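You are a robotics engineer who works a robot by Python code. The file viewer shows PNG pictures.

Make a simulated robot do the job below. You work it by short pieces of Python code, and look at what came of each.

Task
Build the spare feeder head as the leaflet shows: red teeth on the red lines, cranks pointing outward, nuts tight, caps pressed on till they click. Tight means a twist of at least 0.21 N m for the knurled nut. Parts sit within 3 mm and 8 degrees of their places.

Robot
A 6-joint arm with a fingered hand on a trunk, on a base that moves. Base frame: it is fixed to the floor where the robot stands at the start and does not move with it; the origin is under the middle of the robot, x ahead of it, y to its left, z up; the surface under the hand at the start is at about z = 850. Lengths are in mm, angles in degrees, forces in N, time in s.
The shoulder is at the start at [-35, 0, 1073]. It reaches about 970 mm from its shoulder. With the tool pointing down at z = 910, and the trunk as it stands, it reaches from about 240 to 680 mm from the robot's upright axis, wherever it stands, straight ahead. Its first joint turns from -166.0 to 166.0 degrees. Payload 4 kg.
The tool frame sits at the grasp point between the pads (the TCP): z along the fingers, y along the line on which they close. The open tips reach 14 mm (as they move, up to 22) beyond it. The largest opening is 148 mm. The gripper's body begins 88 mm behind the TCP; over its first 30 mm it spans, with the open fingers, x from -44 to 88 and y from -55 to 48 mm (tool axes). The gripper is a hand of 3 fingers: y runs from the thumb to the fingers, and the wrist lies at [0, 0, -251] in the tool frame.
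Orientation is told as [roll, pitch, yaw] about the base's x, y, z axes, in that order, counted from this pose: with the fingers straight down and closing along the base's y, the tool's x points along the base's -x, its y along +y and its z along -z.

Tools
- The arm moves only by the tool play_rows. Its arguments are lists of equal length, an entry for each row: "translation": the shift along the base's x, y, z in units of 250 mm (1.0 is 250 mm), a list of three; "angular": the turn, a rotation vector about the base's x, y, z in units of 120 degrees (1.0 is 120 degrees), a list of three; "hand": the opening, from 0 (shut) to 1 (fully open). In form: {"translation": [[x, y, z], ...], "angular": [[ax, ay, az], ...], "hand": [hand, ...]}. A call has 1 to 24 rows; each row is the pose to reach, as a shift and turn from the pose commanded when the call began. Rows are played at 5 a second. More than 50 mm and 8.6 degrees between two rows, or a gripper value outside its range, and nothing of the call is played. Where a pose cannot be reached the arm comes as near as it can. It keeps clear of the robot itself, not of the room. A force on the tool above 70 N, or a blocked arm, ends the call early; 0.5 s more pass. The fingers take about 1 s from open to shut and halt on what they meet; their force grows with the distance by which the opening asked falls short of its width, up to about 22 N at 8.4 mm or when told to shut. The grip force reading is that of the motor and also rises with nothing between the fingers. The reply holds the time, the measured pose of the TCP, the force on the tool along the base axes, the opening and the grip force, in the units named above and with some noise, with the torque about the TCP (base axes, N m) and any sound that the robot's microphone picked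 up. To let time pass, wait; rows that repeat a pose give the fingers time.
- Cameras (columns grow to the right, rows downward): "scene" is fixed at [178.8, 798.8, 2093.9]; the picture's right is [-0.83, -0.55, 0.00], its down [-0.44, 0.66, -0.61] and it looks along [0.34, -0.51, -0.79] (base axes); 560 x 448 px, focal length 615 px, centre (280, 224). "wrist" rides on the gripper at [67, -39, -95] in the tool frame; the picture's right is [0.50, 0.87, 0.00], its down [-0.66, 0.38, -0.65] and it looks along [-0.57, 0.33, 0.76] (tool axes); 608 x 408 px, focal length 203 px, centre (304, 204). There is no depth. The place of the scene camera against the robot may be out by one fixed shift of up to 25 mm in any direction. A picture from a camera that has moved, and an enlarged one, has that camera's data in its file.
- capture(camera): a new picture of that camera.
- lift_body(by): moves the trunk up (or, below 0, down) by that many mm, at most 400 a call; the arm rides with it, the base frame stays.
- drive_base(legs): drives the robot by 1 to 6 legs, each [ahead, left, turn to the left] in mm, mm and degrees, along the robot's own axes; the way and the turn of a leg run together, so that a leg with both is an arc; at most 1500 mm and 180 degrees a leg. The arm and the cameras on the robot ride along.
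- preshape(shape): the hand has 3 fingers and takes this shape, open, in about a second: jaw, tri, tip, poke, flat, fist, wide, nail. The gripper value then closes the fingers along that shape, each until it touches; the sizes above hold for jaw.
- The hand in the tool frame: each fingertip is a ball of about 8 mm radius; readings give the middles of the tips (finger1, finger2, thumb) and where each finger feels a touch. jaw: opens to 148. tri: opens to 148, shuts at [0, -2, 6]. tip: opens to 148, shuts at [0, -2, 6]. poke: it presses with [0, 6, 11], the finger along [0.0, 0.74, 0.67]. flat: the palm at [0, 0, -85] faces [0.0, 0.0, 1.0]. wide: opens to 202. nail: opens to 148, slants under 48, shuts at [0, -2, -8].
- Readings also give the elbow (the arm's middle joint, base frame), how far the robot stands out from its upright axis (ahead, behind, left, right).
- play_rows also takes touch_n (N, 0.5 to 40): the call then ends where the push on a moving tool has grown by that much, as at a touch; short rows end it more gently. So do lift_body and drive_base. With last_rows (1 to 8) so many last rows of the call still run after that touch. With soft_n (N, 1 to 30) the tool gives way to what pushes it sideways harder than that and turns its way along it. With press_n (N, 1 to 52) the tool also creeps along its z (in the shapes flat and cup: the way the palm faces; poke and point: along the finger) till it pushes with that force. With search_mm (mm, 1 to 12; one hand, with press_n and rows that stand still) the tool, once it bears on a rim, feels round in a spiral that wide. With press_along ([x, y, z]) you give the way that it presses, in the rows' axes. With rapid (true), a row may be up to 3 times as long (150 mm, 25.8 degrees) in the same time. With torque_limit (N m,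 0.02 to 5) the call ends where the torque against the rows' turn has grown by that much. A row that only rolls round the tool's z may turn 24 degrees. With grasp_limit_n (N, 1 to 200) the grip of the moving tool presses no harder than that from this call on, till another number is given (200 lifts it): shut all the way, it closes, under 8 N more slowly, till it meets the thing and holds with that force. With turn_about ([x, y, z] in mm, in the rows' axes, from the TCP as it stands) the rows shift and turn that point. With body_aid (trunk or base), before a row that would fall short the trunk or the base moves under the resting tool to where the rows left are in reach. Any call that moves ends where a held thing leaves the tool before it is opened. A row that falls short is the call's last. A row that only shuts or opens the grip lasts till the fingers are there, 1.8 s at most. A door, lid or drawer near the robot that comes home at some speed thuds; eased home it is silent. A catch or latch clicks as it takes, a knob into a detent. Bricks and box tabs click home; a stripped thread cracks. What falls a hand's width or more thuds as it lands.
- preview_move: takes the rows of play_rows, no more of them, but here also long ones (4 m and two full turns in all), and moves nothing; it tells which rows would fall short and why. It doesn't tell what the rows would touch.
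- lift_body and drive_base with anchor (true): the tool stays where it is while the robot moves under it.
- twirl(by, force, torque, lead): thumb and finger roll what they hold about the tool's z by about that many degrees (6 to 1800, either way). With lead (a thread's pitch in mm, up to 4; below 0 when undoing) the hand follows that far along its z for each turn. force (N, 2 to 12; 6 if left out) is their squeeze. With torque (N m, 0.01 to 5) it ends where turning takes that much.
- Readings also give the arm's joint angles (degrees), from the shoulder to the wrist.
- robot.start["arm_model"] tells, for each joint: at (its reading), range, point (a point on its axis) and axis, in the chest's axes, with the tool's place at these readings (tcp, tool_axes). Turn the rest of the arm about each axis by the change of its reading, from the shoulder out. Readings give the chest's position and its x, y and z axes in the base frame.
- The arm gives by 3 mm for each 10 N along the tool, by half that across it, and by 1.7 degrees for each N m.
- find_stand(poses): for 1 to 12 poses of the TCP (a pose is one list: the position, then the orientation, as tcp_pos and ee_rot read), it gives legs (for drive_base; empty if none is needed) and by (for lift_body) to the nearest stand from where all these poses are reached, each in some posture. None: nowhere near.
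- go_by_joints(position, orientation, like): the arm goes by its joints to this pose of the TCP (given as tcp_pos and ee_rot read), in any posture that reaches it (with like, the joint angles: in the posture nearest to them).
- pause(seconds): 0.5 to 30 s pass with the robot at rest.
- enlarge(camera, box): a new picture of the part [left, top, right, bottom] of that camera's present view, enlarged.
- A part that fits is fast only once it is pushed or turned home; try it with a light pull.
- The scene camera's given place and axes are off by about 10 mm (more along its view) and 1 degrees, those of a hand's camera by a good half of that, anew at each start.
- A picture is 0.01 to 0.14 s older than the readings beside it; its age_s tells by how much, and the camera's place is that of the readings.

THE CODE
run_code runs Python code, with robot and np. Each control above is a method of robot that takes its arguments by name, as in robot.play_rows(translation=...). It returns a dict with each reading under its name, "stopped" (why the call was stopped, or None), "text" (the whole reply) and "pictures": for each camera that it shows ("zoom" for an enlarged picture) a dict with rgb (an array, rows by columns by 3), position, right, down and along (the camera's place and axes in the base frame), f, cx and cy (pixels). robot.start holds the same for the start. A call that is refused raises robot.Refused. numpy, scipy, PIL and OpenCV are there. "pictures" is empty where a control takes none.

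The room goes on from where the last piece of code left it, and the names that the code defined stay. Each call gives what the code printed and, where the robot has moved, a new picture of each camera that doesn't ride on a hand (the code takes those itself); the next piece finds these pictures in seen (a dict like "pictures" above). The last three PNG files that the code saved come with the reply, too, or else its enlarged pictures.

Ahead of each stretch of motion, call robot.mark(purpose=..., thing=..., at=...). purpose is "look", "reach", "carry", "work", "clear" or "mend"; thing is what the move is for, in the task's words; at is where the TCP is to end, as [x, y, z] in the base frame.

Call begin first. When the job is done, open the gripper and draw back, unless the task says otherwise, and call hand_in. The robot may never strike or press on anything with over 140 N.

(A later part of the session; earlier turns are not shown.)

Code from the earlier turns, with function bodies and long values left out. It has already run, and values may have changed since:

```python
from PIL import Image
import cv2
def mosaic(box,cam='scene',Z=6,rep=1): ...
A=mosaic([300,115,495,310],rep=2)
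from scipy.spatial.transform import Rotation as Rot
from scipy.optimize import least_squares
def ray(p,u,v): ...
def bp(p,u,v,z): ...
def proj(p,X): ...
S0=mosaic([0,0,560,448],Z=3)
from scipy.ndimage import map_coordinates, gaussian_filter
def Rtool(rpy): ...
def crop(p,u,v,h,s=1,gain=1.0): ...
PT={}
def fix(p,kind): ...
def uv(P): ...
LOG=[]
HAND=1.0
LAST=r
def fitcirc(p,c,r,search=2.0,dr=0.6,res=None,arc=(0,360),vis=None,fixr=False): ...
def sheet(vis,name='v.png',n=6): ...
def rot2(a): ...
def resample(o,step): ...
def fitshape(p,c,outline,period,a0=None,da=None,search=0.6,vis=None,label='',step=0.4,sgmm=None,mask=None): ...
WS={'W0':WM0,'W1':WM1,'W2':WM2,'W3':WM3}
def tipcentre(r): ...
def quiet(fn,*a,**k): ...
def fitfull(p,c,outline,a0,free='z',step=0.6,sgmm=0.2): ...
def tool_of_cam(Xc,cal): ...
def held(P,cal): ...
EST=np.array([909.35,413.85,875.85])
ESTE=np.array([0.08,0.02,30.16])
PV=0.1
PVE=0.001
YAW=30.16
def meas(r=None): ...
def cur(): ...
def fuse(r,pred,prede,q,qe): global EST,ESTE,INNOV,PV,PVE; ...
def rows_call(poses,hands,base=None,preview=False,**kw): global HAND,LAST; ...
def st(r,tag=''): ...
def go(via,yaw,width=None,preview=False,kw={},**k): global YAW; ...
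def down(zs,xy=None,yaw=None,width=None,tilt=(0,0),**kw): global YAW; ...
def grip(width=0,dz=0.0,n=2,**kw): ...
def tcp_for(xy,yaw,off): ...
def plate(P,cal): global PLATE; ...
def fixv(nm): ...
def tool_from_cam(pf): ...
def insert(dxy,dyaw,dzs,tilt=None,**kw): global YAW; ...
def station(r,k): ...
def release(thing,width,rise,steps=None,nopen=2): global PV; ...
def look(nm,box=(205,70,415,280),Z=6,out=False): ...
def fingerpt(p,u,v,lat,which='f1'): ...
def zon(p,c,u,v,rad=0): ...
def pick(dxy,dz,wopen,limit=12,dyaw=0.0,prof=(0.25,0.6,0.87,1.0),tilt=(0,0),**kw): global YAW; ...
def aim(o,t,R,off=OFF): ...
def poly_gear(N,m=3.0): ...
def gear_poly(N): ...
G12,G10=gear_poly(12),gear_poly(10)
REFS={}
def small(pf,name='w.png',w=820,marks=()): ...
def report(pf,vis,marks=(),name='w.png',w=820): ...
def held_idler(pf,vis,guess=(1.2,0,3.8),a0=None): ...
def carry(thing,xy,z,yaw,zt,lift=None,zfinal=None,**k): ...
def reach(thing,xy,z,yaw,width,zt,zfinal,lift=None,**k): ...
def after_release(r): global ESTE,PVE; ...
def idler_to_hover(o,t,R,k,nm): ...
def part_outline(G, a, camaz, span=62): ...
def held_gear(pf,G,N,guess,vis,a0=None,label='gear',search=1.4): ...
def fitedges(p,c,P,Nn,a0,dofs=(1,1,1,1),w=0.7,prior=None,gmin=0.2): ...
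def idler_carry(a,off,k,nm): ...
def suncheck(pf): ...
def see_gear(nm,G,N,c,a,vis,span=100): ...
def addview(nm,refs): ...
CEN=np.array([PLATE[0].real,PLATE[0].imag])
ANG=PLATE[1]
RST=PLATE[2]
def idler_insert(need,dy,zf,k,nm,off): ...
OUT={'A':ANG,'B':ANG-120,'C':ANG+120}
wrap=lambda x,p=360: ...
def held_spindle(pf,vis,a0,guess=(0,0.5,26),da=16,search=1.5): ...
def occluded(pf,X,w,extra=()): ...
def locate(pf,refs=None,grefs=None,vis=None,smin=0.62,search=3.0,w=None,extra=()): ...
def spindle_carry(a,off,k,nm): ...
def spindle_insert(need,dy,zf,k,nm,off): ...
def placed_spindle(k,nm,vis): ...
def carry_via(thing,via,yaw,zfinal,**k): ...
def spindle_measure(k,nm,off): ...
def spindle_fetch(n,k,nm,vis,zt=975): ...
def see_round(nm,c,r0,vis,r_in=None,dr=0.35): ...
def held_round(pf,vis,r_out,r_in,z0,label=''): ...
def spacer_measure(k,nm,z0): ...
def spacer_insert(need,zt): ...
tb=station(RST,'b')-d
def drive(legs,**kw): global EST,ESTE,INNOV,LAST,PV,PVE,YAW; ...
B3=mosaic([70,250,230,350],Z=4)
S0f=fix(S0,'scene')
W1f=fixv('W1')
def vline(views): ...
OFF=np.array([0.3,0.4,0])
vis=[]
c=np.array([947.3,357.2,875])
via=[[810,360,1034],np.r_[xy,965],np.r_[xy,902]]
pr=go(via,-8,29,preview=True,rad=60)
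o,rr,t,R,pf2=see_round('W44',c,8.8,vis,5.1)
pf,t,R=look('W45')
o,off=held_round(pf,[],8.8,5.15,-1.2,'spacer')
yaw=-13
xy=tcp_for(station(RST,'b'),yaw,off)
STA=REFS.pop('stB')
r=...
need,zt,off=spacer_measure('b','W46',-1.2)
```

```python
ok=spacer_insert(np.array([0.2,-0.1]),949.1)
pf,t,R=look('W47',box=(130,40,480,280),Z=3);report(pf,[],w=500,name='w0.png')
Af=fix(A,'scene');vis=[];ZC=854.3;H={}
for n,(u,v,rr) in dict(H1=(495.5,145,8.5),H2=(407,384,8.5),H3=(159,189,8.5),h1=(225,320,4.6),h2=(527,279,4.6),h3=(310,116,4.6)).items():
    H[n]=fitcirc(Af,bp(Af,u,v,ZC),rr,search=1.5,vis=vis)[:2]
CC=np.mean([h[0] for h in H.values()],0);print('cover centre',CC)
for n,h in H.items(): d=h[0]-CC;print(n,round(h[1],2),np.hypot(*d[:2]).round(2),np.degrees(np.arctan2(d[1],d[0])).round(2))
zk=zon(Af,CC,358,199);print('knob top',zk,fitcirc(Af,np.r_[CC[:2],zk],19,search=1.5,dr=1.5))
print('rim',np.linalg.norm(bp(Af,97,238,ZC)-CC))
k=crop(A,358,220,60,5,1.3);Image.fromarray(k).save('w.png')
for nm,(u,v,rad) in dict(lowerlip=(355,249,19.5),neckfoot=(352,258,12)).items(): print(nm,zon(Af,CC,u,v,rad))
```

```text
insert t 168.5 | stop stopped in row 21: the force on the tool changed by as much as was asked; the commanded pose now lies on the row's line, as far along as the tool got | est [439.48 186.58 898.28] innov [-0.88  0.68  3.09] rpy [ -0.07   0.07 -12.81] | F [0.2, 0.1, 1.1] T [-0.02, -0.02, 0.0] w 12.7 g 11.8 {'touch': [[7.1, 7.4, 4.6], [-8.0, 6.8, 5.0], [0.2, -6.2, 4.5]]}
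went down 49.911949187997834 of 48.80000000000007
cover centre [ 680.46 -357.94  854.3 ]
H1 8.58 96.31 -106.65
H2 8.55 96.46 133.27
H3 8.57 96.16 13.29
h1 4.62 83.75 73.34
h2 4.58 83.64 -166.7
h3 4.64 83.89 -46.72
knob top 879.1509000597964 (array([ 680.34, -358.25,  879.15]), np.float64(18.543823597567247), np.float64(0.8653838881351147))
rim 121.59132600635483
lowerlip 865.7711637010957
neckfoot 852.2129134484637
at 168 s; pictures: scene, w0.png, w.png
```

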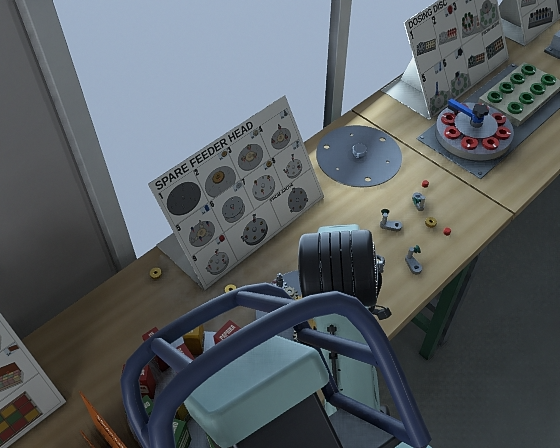

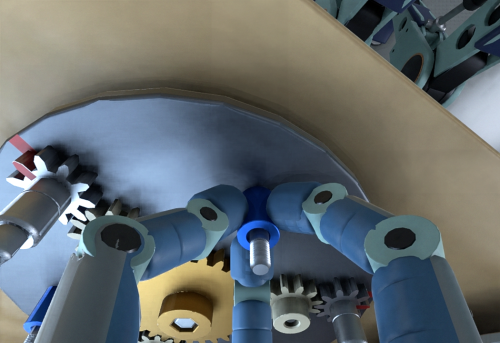

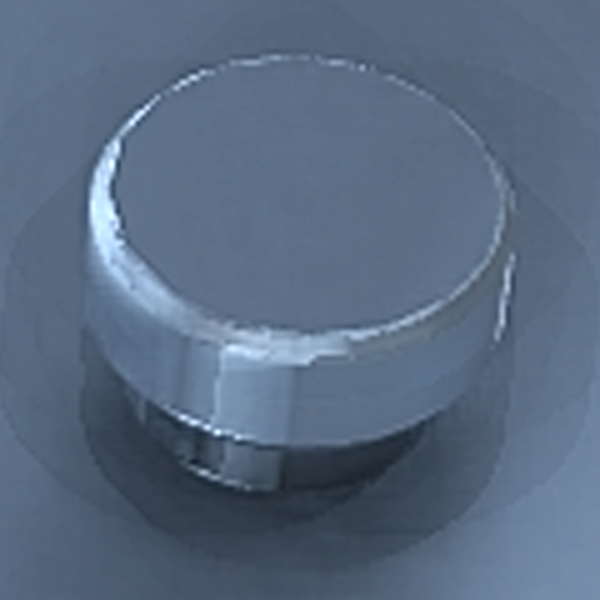

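```python
r=release('blue spacer',29,66,steps=[0.06,0.25,0.55,0.85,1.0]);after_release(r)
pf,t,R=look('W48',box=(110,20,500,280),Z=3);pf=locate(pf);report(pf,[],w=600,name='w0.png')
robot.mark(purpose='reach',thing='cover plate',at=[680,-358,877])
r=drive([[-104,-360,0]])
OFF=np.array([0.3,0.0,0]);gy=ANG-30+25.9;xy=tcp_for(CC[:2]+[-1,-0.5],gy,OFF)
via=[np.r_[xy,965],np.r_[xy,908]]
pr=go(via,gy,56,preview=True,rad=70);assert 'every row' in pr['text']
r=go(via,gy,56,rad=70)
def see_cover(pf,c,a,vis,search=3.0,w=None):
    got=[];w=LAST['width'] if w is None else w;Hh,W=pf['rgb'].shape[:2]
    for k in range(6):
        rad,rr=(96,8.55) if k%2==0 else (RST,4.6);ang=np.radians(a+60*k);X=np.array(c)+[rad*np.cos(ang),rad*np.sin(ang),0]
        q=proj(pf,[X+[i*rr,j*rr,0] for i in(-1,1) for j in(-1,1)])
        if q.min()<0 or q[:,0].max()>W or q[:,1].max()>Hh or occluded(pf,X,w): continue
        v=[];o,_,s=fitcirc(pf,X,rr,search=search,fixr=True,vis=v)
        if s>0.6: got.append((k,rad,proj(pf,o),s));vis.append(v[0])
    def f(x): return np.concatenate([(bp(pf,*g[2],x[2])[:2]-x[:2]-g[1]*np.array([np.cos(np.radians(x[3]+60*g[0])),np.sin(np.radians(x[3]+60*g[0]))]))/0.1 for g in got]+[[(x[2]-c[2])/2]])
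    s=least_squares(f,np.r_[c,a],loss='soft_l1');t,R=tool_from_cam(pf)
    print('cover',s.x,'holes',[(g[0],round(float(g[3]),2)) for g in got],'res',s.fun[:-1]*0.1,'in tool',R.T@(s.x[:3]-t));return s.x[:3],s.x[3],R.T@(s.x[:3]-t)
pf,t,R=look('W49',box=(60,0,550,290),Z=4);vis=[];o,a,off=see_cover(pf,CC,13.3,vis)
print(fitcirc(pf,o+[0,0,25],18.6,search=2,dr=0.8,vis=vis),'aim',aim(o,t,R,OFF));report(pf,vis,w=700)
```

```text
release t 170.9 | stop None | est [440.93 186.17 965.44] innov [ 1.84 -0.52  1.46] rpy [ -0.12   0.02 -12.78] | F [-0.2, -0.1, -0.3] T [0.0, 0.01, -0.03] w 29.3 g 0.0 
locate [-0.11 -0.03 -0.79  0.01] {'tipB': [-0.24, -0.02], 'tipC': [-0.07, 0.13], 'stB': [0.16, -0.04]} {'idlerA': -0.31, 'idlerB': -0.08, 'idlerC': 0.17}
drive t 174.5 | stop None | est [ 335.15 -174.92  964.41] innov [0. 0. 0.] rpy [ -0.08   0.11 -13.19] | F [-0.2, 0.1, 0.7] T [0.01, -0.01, -0.03] w 29.3 g 0.2 
   base [207.0, 77.7, -0.4] chest [139.0, 78.6, 1077.7]
14 rows; every row is in reach
go 14 rows t 177.8 | stop None | est [ 679.71 -357.9   909.38] innov [-0.04  0.69  1.51] rpy [ -0.18  -0.01 -16.53] | F [0.2, 0.2, 0.1] T [-0.01, 0.02, 0.0] w 55.0 g 0.1 
cover [ 679.37 -358.56  855.61   13.39] holes [(2, 1.33), (3, 1.36), (4, 1.27)] res [-0.05 -0.    0.12  0.04 -0.03 -0.04] in tool [ 0.09 -0.73 54.07]
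(array([ 679.16, -358.49,  880.61]), np.float64(18.083550446239492), np.float64(1.1405283612690404)) aim [-0.05 -0.96]
at 178 s; pictures: scene, w0.png, w.png
```

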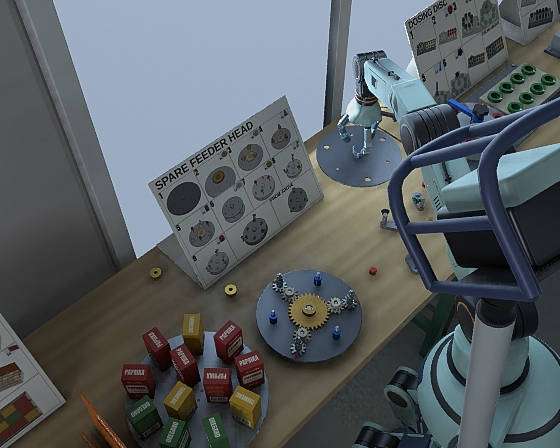

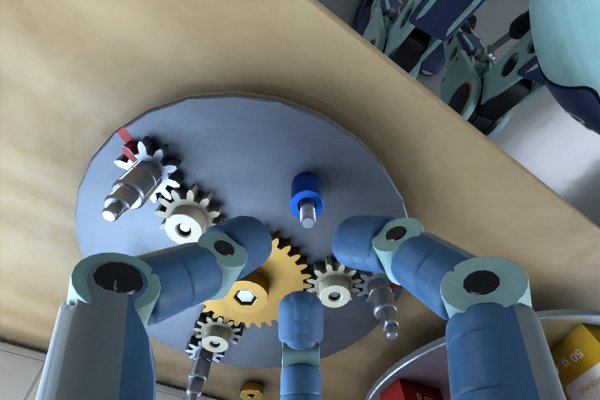

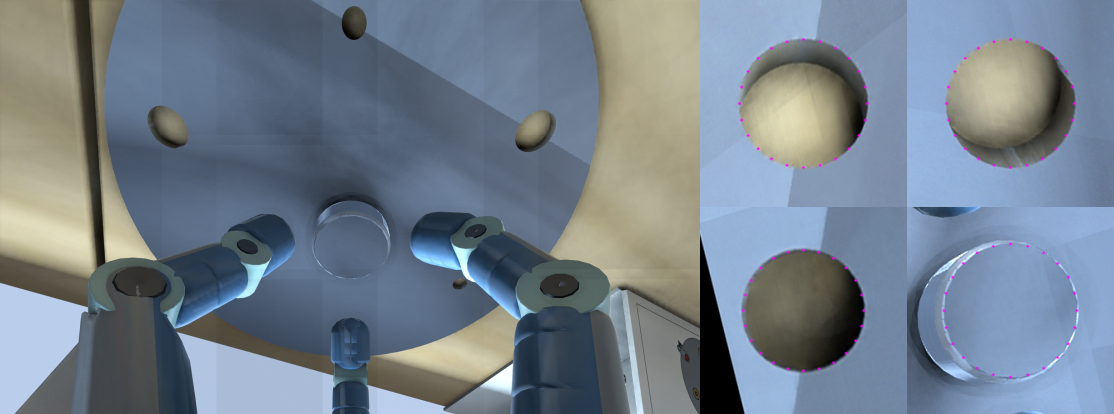

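```python
E=mosaic([252,262,368,366],Z=6,rep=2);Ef=fix(E,'scene');vis=[]
for k in 'ABC':
    (oo,aa),_=quiet(fitshape,Ef,np.r_[station(96,k),885.2],G10,36,a0=OUT[k],da=8,search=0.9);print('spindle',k,oo[:2]-station(96,k),round(wrap(aa-OUT[k]),1))
for k in 'abc': print('spacer',k,fitcirc(Ef,np.r_[station(RST,k),900.3],8.8,search=2)[0][:2]-station(RST,k))
Image.fromarray(np.clip(E['rgb']*1.35,0,255).astype(np.uint8)).resize((1044,936),Image.LANCZOS).save('w0.png')
r=pick(aim(o,t,R,OFF),-(t[2]-o[2]-23),54,limit=200)
pf,t,R=look('W50',box=(60,0,550,290),Z=4);vis=[];o,a,off=see_cover(pf,o,a,vis);report(pf,[],w=600)
```

```text
spindle A [-0.11 -0.43] -2.0
spindle B [-0.35 -0.27] 0.8
spindle C [-0.19 -0.2 ] -0.3
spacer a [ 0.77 -0.71]
spacer b [ 0.12 -0.67]
spacer c [-0.3  -0.23]
pick t 180.3 | stop None | est [ 679.43 -359.39  877.78] innov [-0.45 -1.05 -1.03] rpy [  0.1   -0.11 -16.5 ] | F [-0.7, 0.0, 0.7] T [0.01, -0.03, 0.02] w 36.3 g 15.1 {'mean force': [-0.14, 0.32, -0.41], 'touch': [[17.3, 9.8, 6.3], [-18.3, 11.7, 4.8], [-0.1, -18.0, 4.4]]}
   >> mean force: [-0.14, 0.32, -0.41]
   tips [[22.6, 11.8, 6.3], [-23.5, 13.3, 5.1], [0.2, -23.7, 4.6]] (array([-0.8 ,  1.75]), np.float64(25.468635979135144))
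cover [ 679.85 -359.39  855.17   13.45] holes [(2, 1.4), (4, 1.23)] res [ 0. -0. -0.  0.] in tool [-0.56  0.61 22.38]
at 180 s; pictures: scene, w0.png, w.png
```

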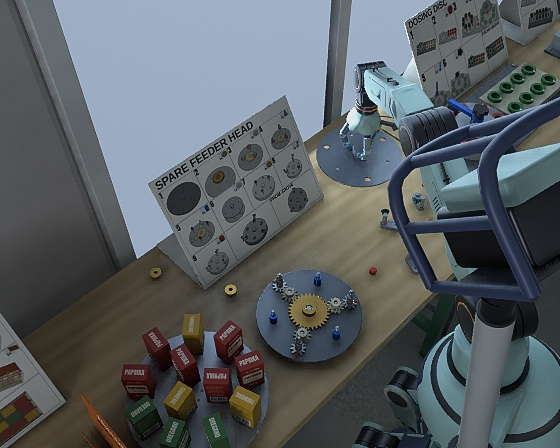

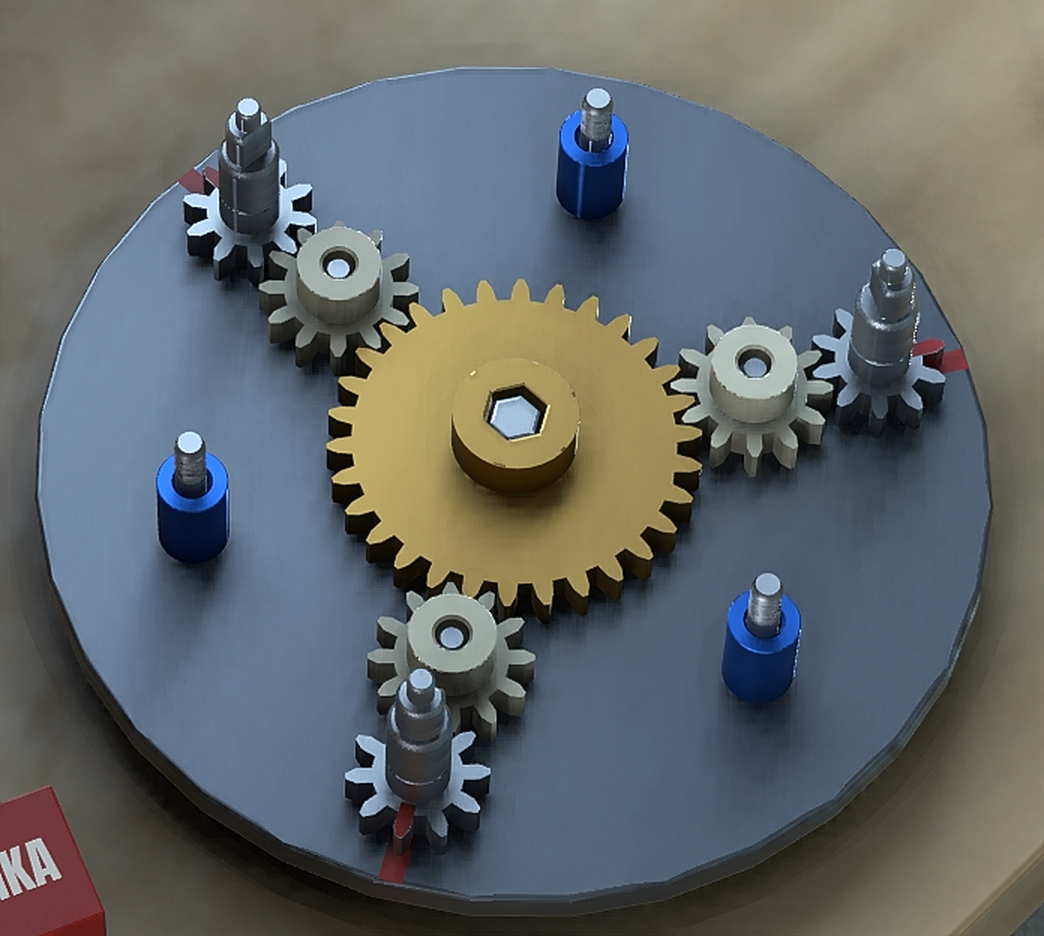

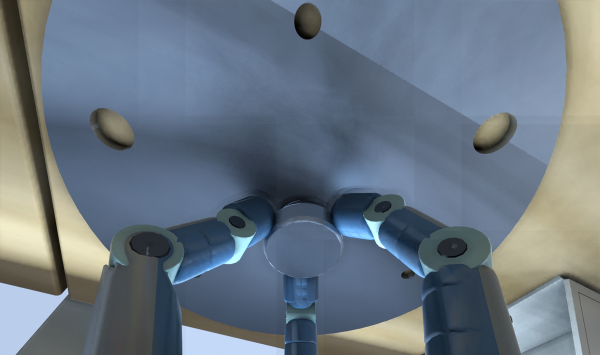

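```python
yaw=ESTE[2]+wrap(ANG-a,120);xy=tcp_for(CEN,yaw,off);print(yaw)
r=carry_via('cover plate',[np.r_[EST[:2],975],[525,-235,990],np.r_[xy,995],np.r_[xy,942+off[2]]],yaw,904.3+off[2],rad=70,acc=9,vmax=40)
pf,t,R=look('W51',box=(60,0,550,290),Z=4);vis=[];o,a,off=see_cover(pf,t+R@off,ANG,vis);report(pf,[],w=700)
E=mosaic([245,245,375,366],Z=6);Ef=fix(E,'scene');o2,a2,_=see_cover(Ef,o,a,[],w=-200) if False else (None,None,None)
Image.fromarray(np.clip(E['rgb']*1.3,0,255).astype(np.uint8)).save('w0.png')
```

```text
-42.51619875157839
23 rows; every row is in reach
go 23 rows t 185.2 | stop None | est [522.87 171.11 964.73] innov [0.99 0.41 0.38] rpy [ -0.11   0.39 -42.63] | F [0.8, -0.7, -6.9] T [-0.05, 0.02, 0.02] w 35.5 g 22.0 {'touch': [[17.3, 11.7, 6.7], [-19.2, 10.8, 4.6], [-0.1, -17.4, 5.2]]}
cover [523.6  170.48 942.41 -14.49] holes [(2, 1.74), (4, 1.3)] res [ 0.  0. -0. -0.] in tool [-1.12  0.68 22.36]
at 185 s; pictures: scene, w.png, w0.png
```

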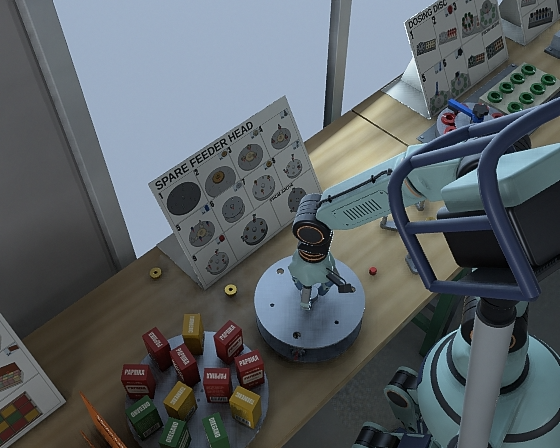

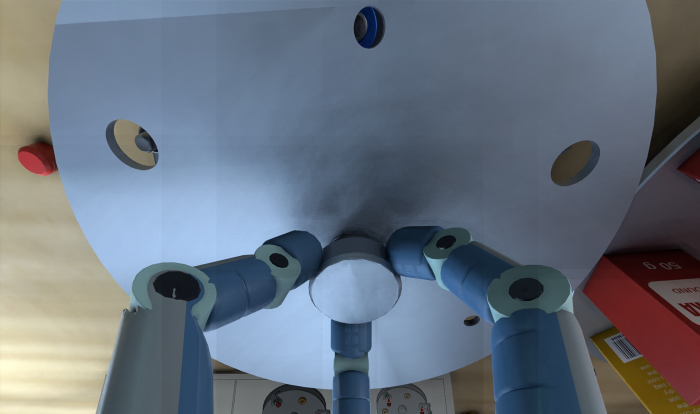

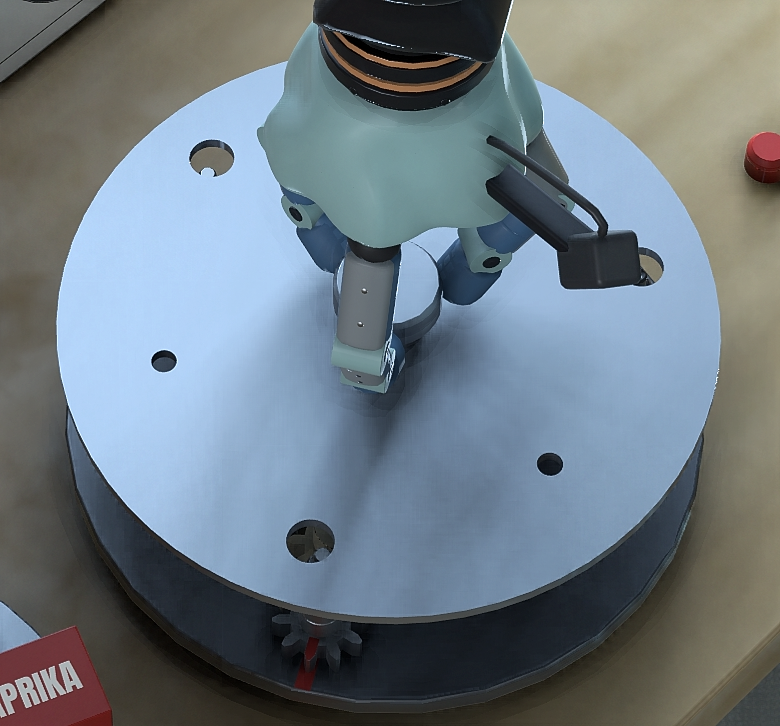

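```python
def edgepts(p,X,n,w,gmin=0.15):
    im=np.log(p['rgb'].astype(np.float32)+12);im=np.stack([gaussian_filter(im[...,k],0.7) for k in range(3)])
    s=np.linspace(-w,w,41);q=proj(p,X[:,None]+n[:,None]*s[None,:,None])-0.5;Hh,W=im.shape[1:]
    ins=(q[...,0].min(1)>1)&(q[...,1].min(1)>1)&(q[...,0].max(1)<W-2)&(q[...,1].max(1)<Hh-2)
    v=np.stack([map_coordinates(im[k],[q[...,1],q[...,0]],order=1) for k in range(3)]);g=np.sqrt((np.diff(v,axis=2)**2).sum(0));g=gaussian_filter(g,(0,1));sm=0.5*(s[1:]+s[:-1])
    i=g.argmax(1);gm=g.max(1);wg=np.clip(g-0.7*gm[:,None],0,None)*(np.abs(np.arange(40)[None]-i[:,None])<5);d=(wg*sm).sum(1)/(wg.sum(1)+1e-9)
    ok=ins&(i>1)&(i<38)&(gm/(s[1]-s[0])>gmin)&(gm>2*np.median(g,1));return ok,proj(p,X+n*d[:,None])
def cover6(views,x0,rim=None,wins=(2.0,0.9,0.5),verbose=True):
    """x = centre(3), yaw, tiltx, tilty, rim radius ; views: list of pictures"""
    th=np.radians(np.arange(0,360,10));U=np.c_[np.cos(th),np.sin(th)];C_=[];N_=[];Rr=[]
    for k in range(6):
        rad,rr=(96,8.55) if k%2==0 else (RST,4.6);c=rad*np.array([np.cos(np.radians(60*k)),np.sin(np.radians(60*k))]);C_+=[c]*len(U);N_+=list(U);Rr+=[rr]*len(U)
    th=np.radians(np.arange(0,360,1.5));U=np.c_[np.cos(th),np.sin(th)];C_+=[np.zeros(2)]*len(U);N_+=list(U);Rr+=[-1]*len(U)
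    C_,N_,Rr=map(np.array,(C_,N_,Rr));x=np.array(x0,float)
    def frame(x): return Rot.from_euler('xy',x[4:6],degrees=True).as_matrix()@Rot.from_euler('z',x[3],degrees=True).as_matrix()
    for w in wins:
        F=frame(x);r_=np.where(Rr<0,x[6],Rr);X=np.c_[C_+N_*r_[:,None],np.zeros(len(C_))]@F.T+x[:3];n=np.c_[N_,np.zeros(len(N_))]@F.T;E=[]
        for p in views:
            ok,e=edgepts(p,X,n,w);d=X-p['position'];face=(n*d).sum(1)/np.linalg.norm(d,axis=1)
            ok&=np.where(Rr<0,face>0.02,face<-0.02)   # true silhouettes of the top face only
            D=np.array(p['along'])+np.outer((e[:,0]-p['cx'])/p['f'],p['right'])+np.outer((e[:,1]-p['cy'])/p['f'],p['down']);E.append((p['position'],D[ok],ok))
        def f(y):
            F=frame(y);out=[]
            for o,D,ok in E:
                oo=F.T@(o-y[:3]);DD=D@F;P=(oo+DD*(-oo[2]/DD[:,2])[:,None])[:,:2];out.append((np.linalg.norm(P-C_[ok],axis=1)-np.where(Rr<0,y[6],Rr)[ok])/0.12)
            return np.concatenate(out+[[(y[6]-(rim or x0[6]))/(0.01 if rim else 1),(y[2]-x0[2])/1.0,y[4]/2,y[5]/2]])
        so=least_squares(f,x,loss='cauchy');x=so.x
    if verbose: print('cover6',x,[int(e[2].sum()) for e in E],'med',round(float(np.median(np.abs(so.fun)))*0.12,3))
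    return x
x49=cover6([fix(WS['W49'],'wrist')],[679.37,-358.56,855.6,13.39,0,0,121.5]);RIM=x49[6]
x50=cover6([fix(WS['W50'],'wrist')],[679.85,-359.39,855.17,13.45,0,0,RIM],rim=RIM)
pf=fix(WS['W51'],'wrist');x51=cover6([pf],np.r_[o,a,0,0,RIM],rim=RIM,wins=(3,2,0.9,0.5))
xs=cover6([Ef],x51,rim=RIM,wins=(3,2,0.9,0.5))
vis=[]
print('tipB wrist',fitcirc(pf,REFS['tipB'][0],2.6,search=3,fixr=True,vis=vis)[0]-REFS['tipB'][0])
for k in 'AC': print('tip',k,'scene',fitcirc(Ef,REFS['tip'+k][0],2.6,search=2,fixr=True,vis=vis)[0]-REFS['tip'+k][0])
sheet(vis,'w.png');print(CEN,ANG)
```

```text
cover6 [ 679.3  -358.54  855.7    13.41   -0.03   -0.    121.11] [80] med 0.034
cover6 [ 679.86 -359.29  855.18   13.4    -0.1     0.02  121.11] [94] med 0.028
cover6 [523.73 171.05 941.72 -14.7   -0.47   1.15 121.11] [108] med 0.028
cover6 [523.23 171.35 941.88 -14.73  -0.67   1.17 121.11] [33] med 0.072
tipB wrist [-0.25 -0.65  0.  ]
tip A scene [-0.16 -0.36  0.  ]
tip C scene [-0.19  0.03  0.  ]
[522.76 170.79] -12.574993729747884
at 185 s; pictures: w.png
```

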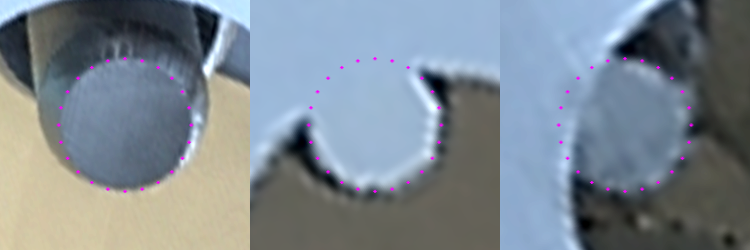

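```python
def adjust(dxy,rotvec,dzs,nblend=3,**kw):
    global YAW
    t,R=cur();zs=t[2]-np.cumsum(dzs);poses=[]
    for i,z in enumerate(zs):
        f=min(1,(i+1)/nblend);poses.append((np.r_[t[:2]+f*np.array(dxy),z],Rot.from_rotvec(f*np.array(rotvec),degrees=True).as_matrix()@R))
    r=rows_call(poses,[HAND]*len(zs),(t,R),**kw);YAW=ESTE[2];st(r,'adjust');return r
r=adjust([-1.2,-0.97],[0.55,-1.16,2.14],[1,1.5,2,2.5,3,2.5,2,1],touch_n=5)
def cover_measure(nm,guess):
    pf,t,R=look(nm,box=(60,0,550,290),Z=5);E=mosaic([245,245,375,366],Z=6);Ef=fix(E,'scene')
    xw=cover6([pf],np.r_[guess,RIM],rim=RIM,wins=(3,2,0.9,0.5));xs=cover6([Ef],xw,rim=RIM,wins=(2.5,1.5,0.9,0.5));vis=[]
    for k in 'BC': print('tip',k,'wrist',fitcirc(pf,REFS['tip'+k][0],2.6,search=2.5,fixr=True,vis=vis)[0]-REFS['tip'+k][0])
    print('stud b wrist',fitcirc(pf,REFS['stB'][0],3.0,search=2.5,fixr=True,vis=vis)[0]-REFS['stB'][0])
    for k in 'AC': print('tip',k,'scene',fitcirc(Ef,REFS['tip'+k][0],2.6,search=2,fixr=True,vis=vis)[0]-REFS['tip'+k][0])
    print('wrist off',xw[:2]-CEN,'scene off',xs[:2]-CEN,'yaw off',xw[3]-ANG,xs[3]-ANG);report(pf,vis,w=700);return xw,xs,Ef
xw,xs,Ef=cover_measure('W52',np.r_[CEN,926.3,ANG,0,0])
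```

```text
adjust t 187.2 | stop None | est [520.93 169.57 948.62] innov [-1.46 -1.13 -1.22] rpy [  1.08  -0.22 -40.51] | F [0.1, -0.6, -7.2] T [0.01, 0.02, 0.01] w 35.5 g 21.9 {'touch': [[17.5, 10.3, 6.2], [-19.4, 10.9, 5.3], [-0.5, -17.6, 4.5]]}
cover6 [521.64 169.04 924.57 -12.85  -0.14  -0.07 121.11] [131] med 0.029
cover6 [522.96 169.94 925.75 -12.82  -0.13  -0.29 121.11] [31] med 0.036
tip B wrist [-1.87 -0.37  0.  ]
tip C wrist [-2.18 -0.89  0.  ]
stud b wrist [-1.55 -0.49  0.  ]
tip A scene [-0.14 -0.38  0.  ]
tip C scene [-0.2  -0.14  0.  ]
wrist off [-1.12 -1.75] scene off [ 0.2  -0.85] yaw off -0.2717643101697167 -0.24961166352382058
at 187 s; pictures: scene, w.png
```

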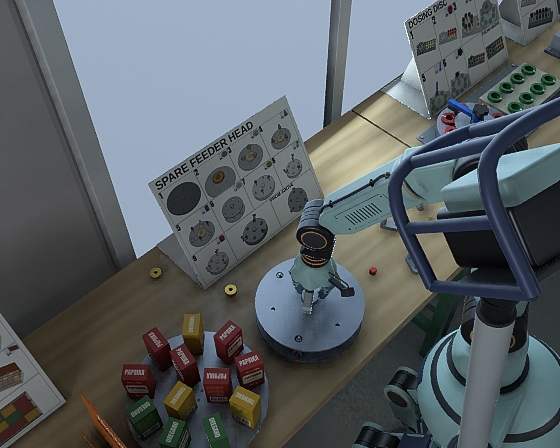

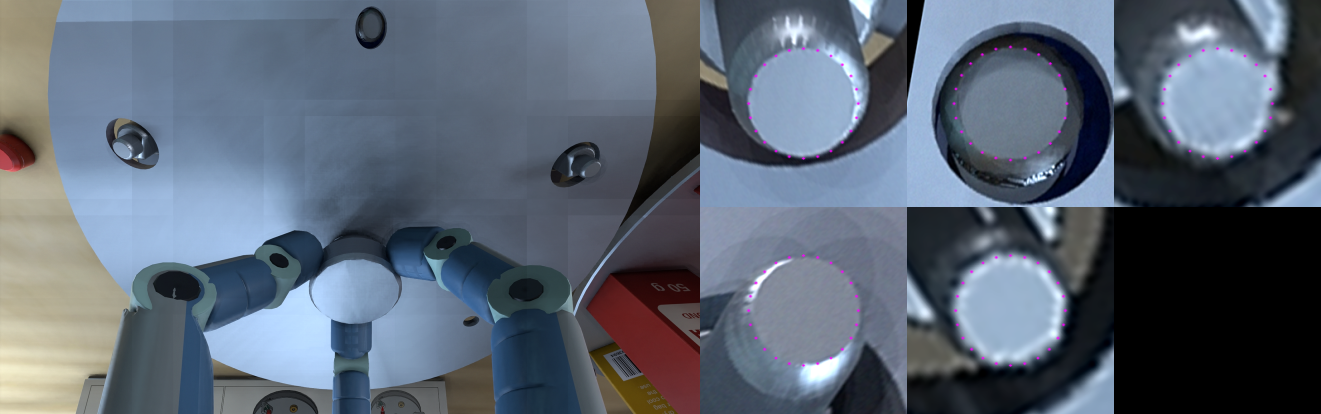

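```python
r=adjust([-0.4,0.95],[0.14,0.15,0.26],[0.3,0.7,1,1,1.5,2,2,1.5,1.5,2,2.5,2,1.5,1.2,1,1,1,1,1],nblend=2,touch_n=10)
pf,t,R=look('W53',box=(60,0,550,290),Z=4);E=mosaic([245,245,375,366],Z=6);Ef=fix(E,'scene')
xw=cover6([pf],np.r_[CEN,t[2]-23,ANG,0,0,RIM],rim=RIM,wins=(3,2,0.9,0.5));xs=cover6([Ef],xw,rim=RIM,wins=(2.5,1.5,0.9,0.5));report(pf,[],w=700)
```

```text
adjust t 191.2 | stop stopped in row 17: the force on the tool changed by as much as was asked; the commanded pose now lies on the row's line, as far along as the tool got | est [519.65 170.68 929.89] innov [-0.99  0.16  6.97] rpy [  1.16  -0.29 -40.49] | F [-0.6, 1.0, -4.7] T [0.03, 0.04, 0.03] w 34.9 g 22.1 {'touch': [[16.7, 10.6, 5.9], [-19.3, 11.7, 4.5], [-0.3, -16.9, 4.7]]}
cover6 [520.84 171.41 906.25 -12.86   0.01  -0.06 121.11] [115] med 0.037
cover6 [522.4  171.3  907.41 -12.91  -0.16  -0.02 121.11] [32] med 0.068
at 191 s; pictures: scene, w.png
```

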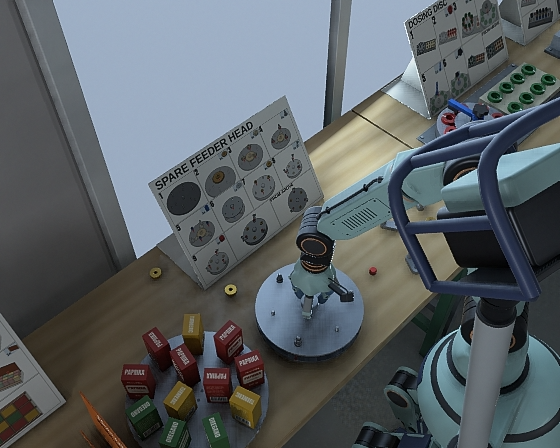

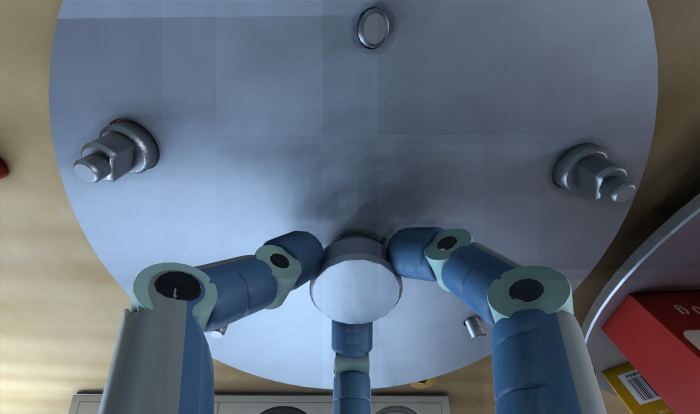

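```python
pf,_=quiet(locate,fix(WS['W48'],'wrist'),w=29)
for z in (900,901,902,903): o_,r_,s_=fitcirc(pf,np.r_[station(RST,'b'),z],8.8,search=1.5);print('spacer',z,o_[:2]-station(RST,'b'),round(r_,2))
pf=fix(WS['W49'],'wrist')
for k in (2,4):
    ang=np.radians(13.41+60*k);X=x49[:3]+[96*np.cos(ang),96*np.sin(ang),0];d=X-pf['position'];u=d[:2]/np.linalg.norm(d[:2])
    zs=np.arange(-1,9,0.1);q=proj(pf,np.c_[np.tile(X[:2]+u*8.55,(len(zs),1)),X[2]-zs])-0.5
    v=np.stack([map_coordinates(pf['rgb'][...,c_].astype(float),[q[:,1],q[:,0]],order=1) for c_ in range(3)]);g=np.diff(v[0]-v[2]);print('thickness',zs[np.argmax(g*(zs[1:]>1.5))]+0.05)
pf,_=quiet(locate,fix(WS['W53'],'wrist'),refs=['tipB','tipC','stB'],grefs=[]);print(_);cover6([pf],np.r_[CEN,906.8,ANG,0,0,RIM],rim=RIM)
Image.fromarray(np.zeros((8,8,3),np.uint8)).save('w.png')
```

```text
spacer 900 [ 0.56 -0.44] 8.85
spacer 901 [ 0.08 -0.61] 8.79
spacer 902 [-0.41 -0.8 ] 8.73
spacer 903 [-0.89 -1.  ] 8.68
thickness 4.949999999999998
thickness 4.849999999999999
locate [ 1.88 -0.54  0.15 -0.01] {'tipB': [-0.1, -0.07], 'tipC': [-0.18, 0.02], 'stB': [0.16, 0.02]} {}

cover6 [522.72 170.86 906.4  -12.87   0.01  -0.05 121.11] [115] med 0.038
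at 191 s; pictures: w.png
```

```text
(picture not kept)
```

```python
ZCOV=906.3;GREFS={};REFS.pop('sunhub',None)
r=release('cover plate',54,42,steps=[0.08,0.3,0.62,0.88,1.0]);after_release(r)
c=np.r_[PT['nutA'][:2],864.3];print(c)
robot.mark(purpose='reach',thing='knurled nut',at=[float(c[0]),float(c[1]),867])
r=robot.preshape(shape='tip');LAST=r;HAND=1.0;print(r['shape'],r['fingertips'],r['width'])
OFF=np.array([0.0,0.3,0]);gy=-25;xy=tcp_for(c[:2],gy,OFF)
via=[np.r_[xy,965],np.r_[xy,893]]
pr=go(via,gy,42,preview=True,rad=60,hspan=(0,0.5));assert 'every row' in pr['text']
r=go(via,gy,42,rad=60,hspan=(0,0.5));print(r['fingertips'])
vis=[];o,rr,t,R,pf2=see_round('W54',c,13.6,vis,5.0)
th=WS['W7']['rgb'][400:580,1400:1620];vis.append(cv2.resize(np.clip(th*1.5,0,255).astype(np.uint8),(250,250)));report(pf2,vis,w=700)
```

```text
release t 193.5 | stop None | est [520.48 170.49 971.57] innov [ 1.07 -0.24 -0.4 ] rpy [  1.19  -0.35 -40.53] | F [0.2, 0.8, 0.2] T [-0.01, 0.0, -0.02] w 53.6 g 0.0 
[ 404.66 -236.38  864.3 ]
tip [[69.8, 39.7, 5.5], [-70.4, 41.1, 6.0], [0.1, -79.6, 5.8]] 137.9
15 rows; every row is in reach
go 15 rows t 198.1 | stop None | est [ 404.13 -236.44  893.38] innov [-0.44  0.23  0.42] rpy [  0.18   0.36 -24.77] | F [-0.3, -0.1, 0.5] T [0.01, -0.04, -0.02] w 41.7 g 0.1 
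[[23.7, 13.8, 5.9], [-25.0, 15.0, 5.9], [0.3, -28.8, 5.9]]
W54 [ 402.68 -237.2   864.3 ] 13.77 1.37 (array([ 402.73, -237.18,  864.3 ]), np.float64(5.193152376996233), np.float64(1.0621580489880944)) aim [-1.15 -1.21] depth 29.45
at 198 s; pictures: scene, w.png
```

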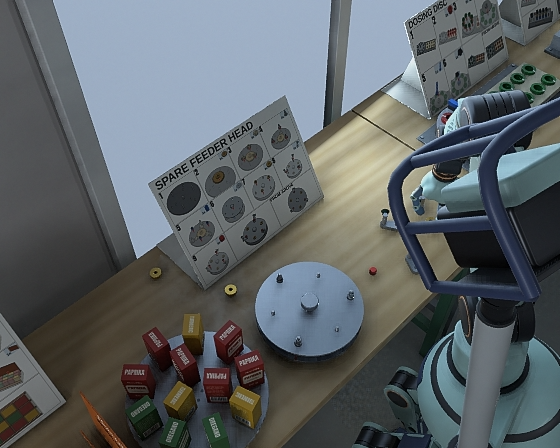

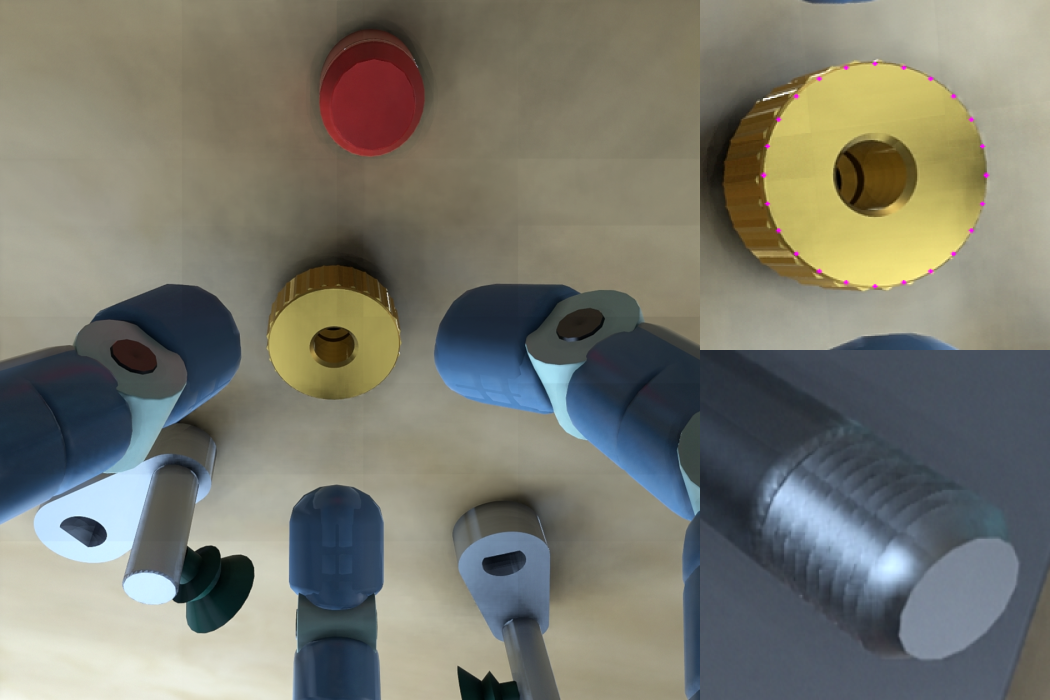

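```python
def nut_measure(k,nm,z0):
    pf,t,R=look(nm,box=(90,0,520,290),Z=5);vis=[];ex=[(t+R@[0,0,z0],t+R@[0,0,z0+14],15)];pf=locate(pf,extra=ex);o,off=held_round(pf,vis,13.75,5.19,z0,'nut')
    need=station(RST,k)-o[:2];print('need',need,'top z',o[2]);report(pf,vis,w=700);return need,o[2],off
r=pick(aim(o,t,R,OFF),-(t[2]-o[2]-2.4),39,limit=12,dyaw=10)
pf,t,R=look('W55');o,off=held_round(pf,[],13.75,5.19,2.4,'nut');report(pf,[],w=450,name='w0.png')
assert 20<r['width']<30 and r['grasp_force']>6
REFS['knob']=(np.r_[CEN,ZCOV+25],18.1)
yaw=-5;xy=tcp_for(station(RST,'b'),yaw,off);REFS.pop('stB')
r=carry_via('knurled nut',[np.r_[EST[:2],965],np.r_[xy,975],np.r_[xy,939+off[2]]],yaw,921+off[2],rad=45)
need,zt,off=nut_measure('b','W56',off[2])
```

```text
Traceback (most recent call last):
  File "code80", line 5, in <module>
    r=pick(aim(o,t,R,OFF),-(t[2]-o[2]-2.4),39,limit=12,dyaw=10)
  File "code33", line 7, in pick
    r=rows_call(poses+[poses[-1]]*2,[wopen/148]*len(prof)+[0,0],(t,R),grasp_limit_n=limit,**kw);st(r,'pick');print('   tips',r['fingertips'],tipcentre(r)[:2]);return r
  File "code26", line 19, in rows_call
    r=robot.play_rows(translation=tr,angular=an,hand=list(map(float,hands)),**kw);LAST=r;HAND=hands[-1];LOG.append(r['text'])
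Refused: row 1 steps farther than a row can; nothing moved
at 198 s; pictures: scene
```

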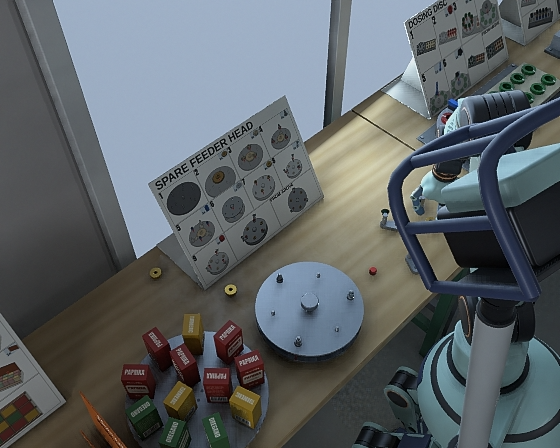

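```python
YAW=ESTE[2]
def pick(dxy,dz,wopen,limit=12,dyaw=0.0,prof=(0.25,0.6,0.87,1.0),tilt=(0,0),**kw):
    global YAW
    t,R=cur();e=ESTE.copy();e[:2]=tilt;e[2]+=dyaw;n=len(prof)
    poses=[(np.r_[t[:2]+np.array(dxy)*min(1,(i+1)/2),t[2]+dz*f],Rtool(ESTE+(e-ESTE)*min(1,(i+1)/(n-1)))) for i,f in enumerate(prof)]
    r=rows_call(poses+[poses[-1]]*2,[wopen/148]*n+[0,0],(t,R),grasp_limit_n=limit,**kw);YAW=e[2];st(r,'pick');print('   tips',r['fingertips'],tipcentre(r)[:2]);return r
r=pick(aim(o,t,R,OFF),-(t[2]-o[2]-2.4),39,limit=12,dyaw=10)
pf,t,R=look('W55');o,off=held_round(pf,[],13.75,5.19,2.4,'nut');report(pf,[],w=450,name='w0.png')
assert 20<r['width']<30 and r['grasp_force']>6
REFS['knob']=(np.r_[CEN,ZCOV+25],18.1)
yaw=-5;xy=tcp_for(station(RST,'b'),yaw,off);REFS.pop('stB')
r=carry_via('knurled nut',[np.r_[EST[:2],965],np.r_[xy,975],np.r_[xy,939+off[2]]],yaw,921+off[2],rad=45)
need,zt,off=nut_measure('b','W56',off[2])
```

```text
pick t 200.4 | stop None | est [ 403.46 -237.84  866.42] innov [ 0.95 -0.38  0.17] rpy [ -0.12  -0.05 -14.63] | F [0.1, 0.1, 0.5] T [0.02, -0.02, 0.05] w 21.6 g 7.8 {'mean force': [-0.35, 0.15, 0.41], 'touch': [[12.6, 7.3, 6.3], [-10.7, 7.2, 5.7], [1.9, -12.8, 5.7]]}
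   >> mean force: [-0.35, 0.15, 0.41]
   tips [[17.2, 10.1, 6.3], [-15.7, 10.7, 5.2], [0.3, -18.0, 4.7]] (array([0.58, 0.96]), np.float64(18.966910768622732))
  nut bore [-0.09  0.2   2.4 ] 5.23 1.36 rim [-0.13  0.22  2.4 ] 13.95 1.06 tips [0.58 0.96] -> [ 0.39 -0.1   1.7 ]
16 rows; every row is in reach
go 16 rows t 204.1 | stop None | est [440.9  187.73 941.1 ] innov [-0.71 -1.47  0.44] rpy [-0.08 -0.2  -4.87] | F [-0.6, -0.9, 0.0] T [0.0, 0.03, 0.02] w 21.4 g 8.8 {'touch': [[13.6, 6.0, 6.0], [-11.2, 7.1, 5.4], [0.0, -14.4, 5.0]]}
locate [ 0.88 -0.19 -0.83  0.01] {'tipB': [0.02, -0.1], 'tipC': [0.13, 0.0], 'knob': [-0.22, 0.1]} {}
  nut bore [ 1.01 -1.03  1.7 ] 4.34 1.63 rim [ 0.46 -0.71  1.7 ] 13.96 0.82 tips [ 0.67 -0.13] -> [-0.93  0.16  4.05]
need [-1.38  1.29] top z 936.6029300328322
at 204 s; pictures: scene, w0.png, w.png
```

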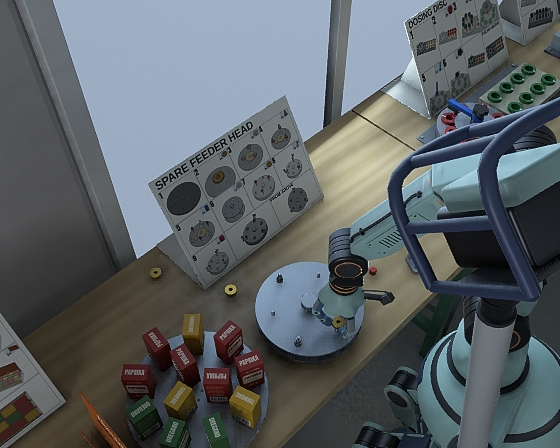

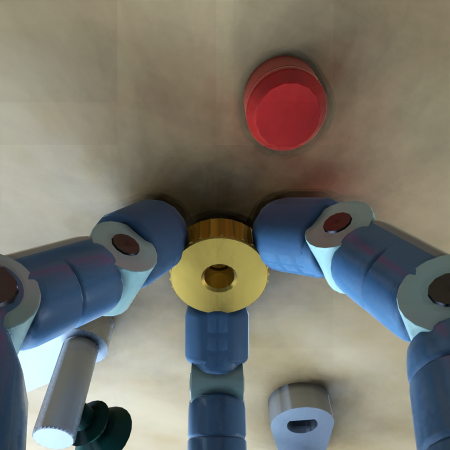

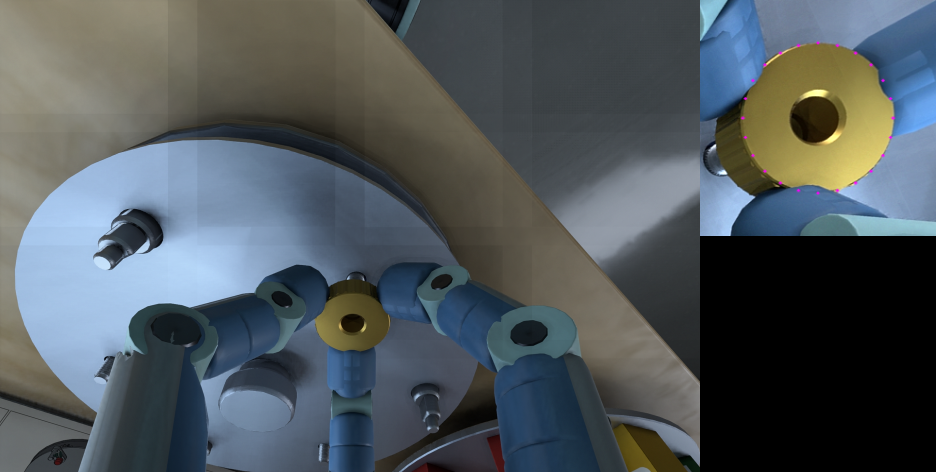

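```python
def held_round(pf,vis,r_out,r_in,z0,label=''):
    t,R=tool_from_cam(pf);c=t+R@np.r_[OFF[:2],z0]
    o2,r2,s2=fitcirc(pf,c,r_out,search=2.7,dr=0.15,vis=vis);o,rr,s=fitcirc(pf,o2,r_in,search=0.3,fixr=True)
    T=tipcentre(LAST)[0];p0=pf['position'];m=0.5*(o+o2) if np.linalg.norm(o-o2)<0.4 else o2
    def f(k):
        X=R.T@(p0+(m-p0)*k[0]-t);return np.r_[(X[2]-z0)/0.8,(k[0]*r2-r_out)/r_out/0.015,(X[:2]-(T+[0,-0.5]))/0.7]
    k=least_squares(f,[1.0]).x[0];X=p0+(m-p0)*k
    print('  %s bore'%label,R.T@(o-t),round(s,2),'rim',R.T@(o2-t),round(r2,2),round(s2,2),'tips',T,'->',R.T@(X-t));return X,R.T@(X-t)
pf=locate(fix(WS['W56'],'wrist'));o,off=held_round(pf,[],13.85,5.19,2.0,'nut');need=station(RST,'b')-o[:2];print(need,o)
z0=EST[2]
r=insert(need,0,[1,1,1,1,1,1,1,1,1,1,1,1,1,1,1,1,1,1,1,1],tilt=(0,0),touch_n=3);print('down',z0-EST[2])
need,zt,off=nut_measure('b','W57',off[2])
```

```text
locate [ 0.88 -0.19 -0.83  0.01] {'tipB': [0.02, -0.1], 'tipC': [0.13, 0.0], 'knob': [-0.22, 0.1]} {}
  nut bore [ 0.21 -0.53  2.  ] 0.91 rim [ 0.25 -0.57  2.  ] 14.0 0.88 tips [ 0.67 -0.13] -> [ 0.48 -0.7   1.65]
[0.11 2.02] [441.04 186.97 938.99]
insert t 207.4 | stop stopped in row 14: the force on the tool changed by as much as was asked; the commanded pose now lies on the row's line, as far along as the tool got | est [440.77 190.24 928.09] innov [-0.39  0.49  7.  ] rpy [-0.07 -0.08 -4.88] | F [0.3, -1.2, -0.4] T [0.01, 0.05, -0.02] w 22.6 g 9.5 {'touch': [[12.2, 6.1, 6.2], [-12.9, 6.9, 4.9], [1.1, -13.7, 5.7]]}
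down 13.004544699173948
locate [ 1.16 -0.98 -0.36 -0.01] {'tipB': [-0.05, -0.27], 'tipC': [0.24, 0.04], 'stA': [0.02, 0.1], 'knob': [-0.31, -0.07]} {}
  nut bore [-0.12 -0.57  1.66] 0.99 rim [-0.1  -0.6   1.66] 13.64 1.02 tips [-0.2  0.4] -> [-0.31 -0.47  1.93]
need [-0.55 -0.16] top z 925.6908079351255
at 207 s; pictures: scene, w.png
```

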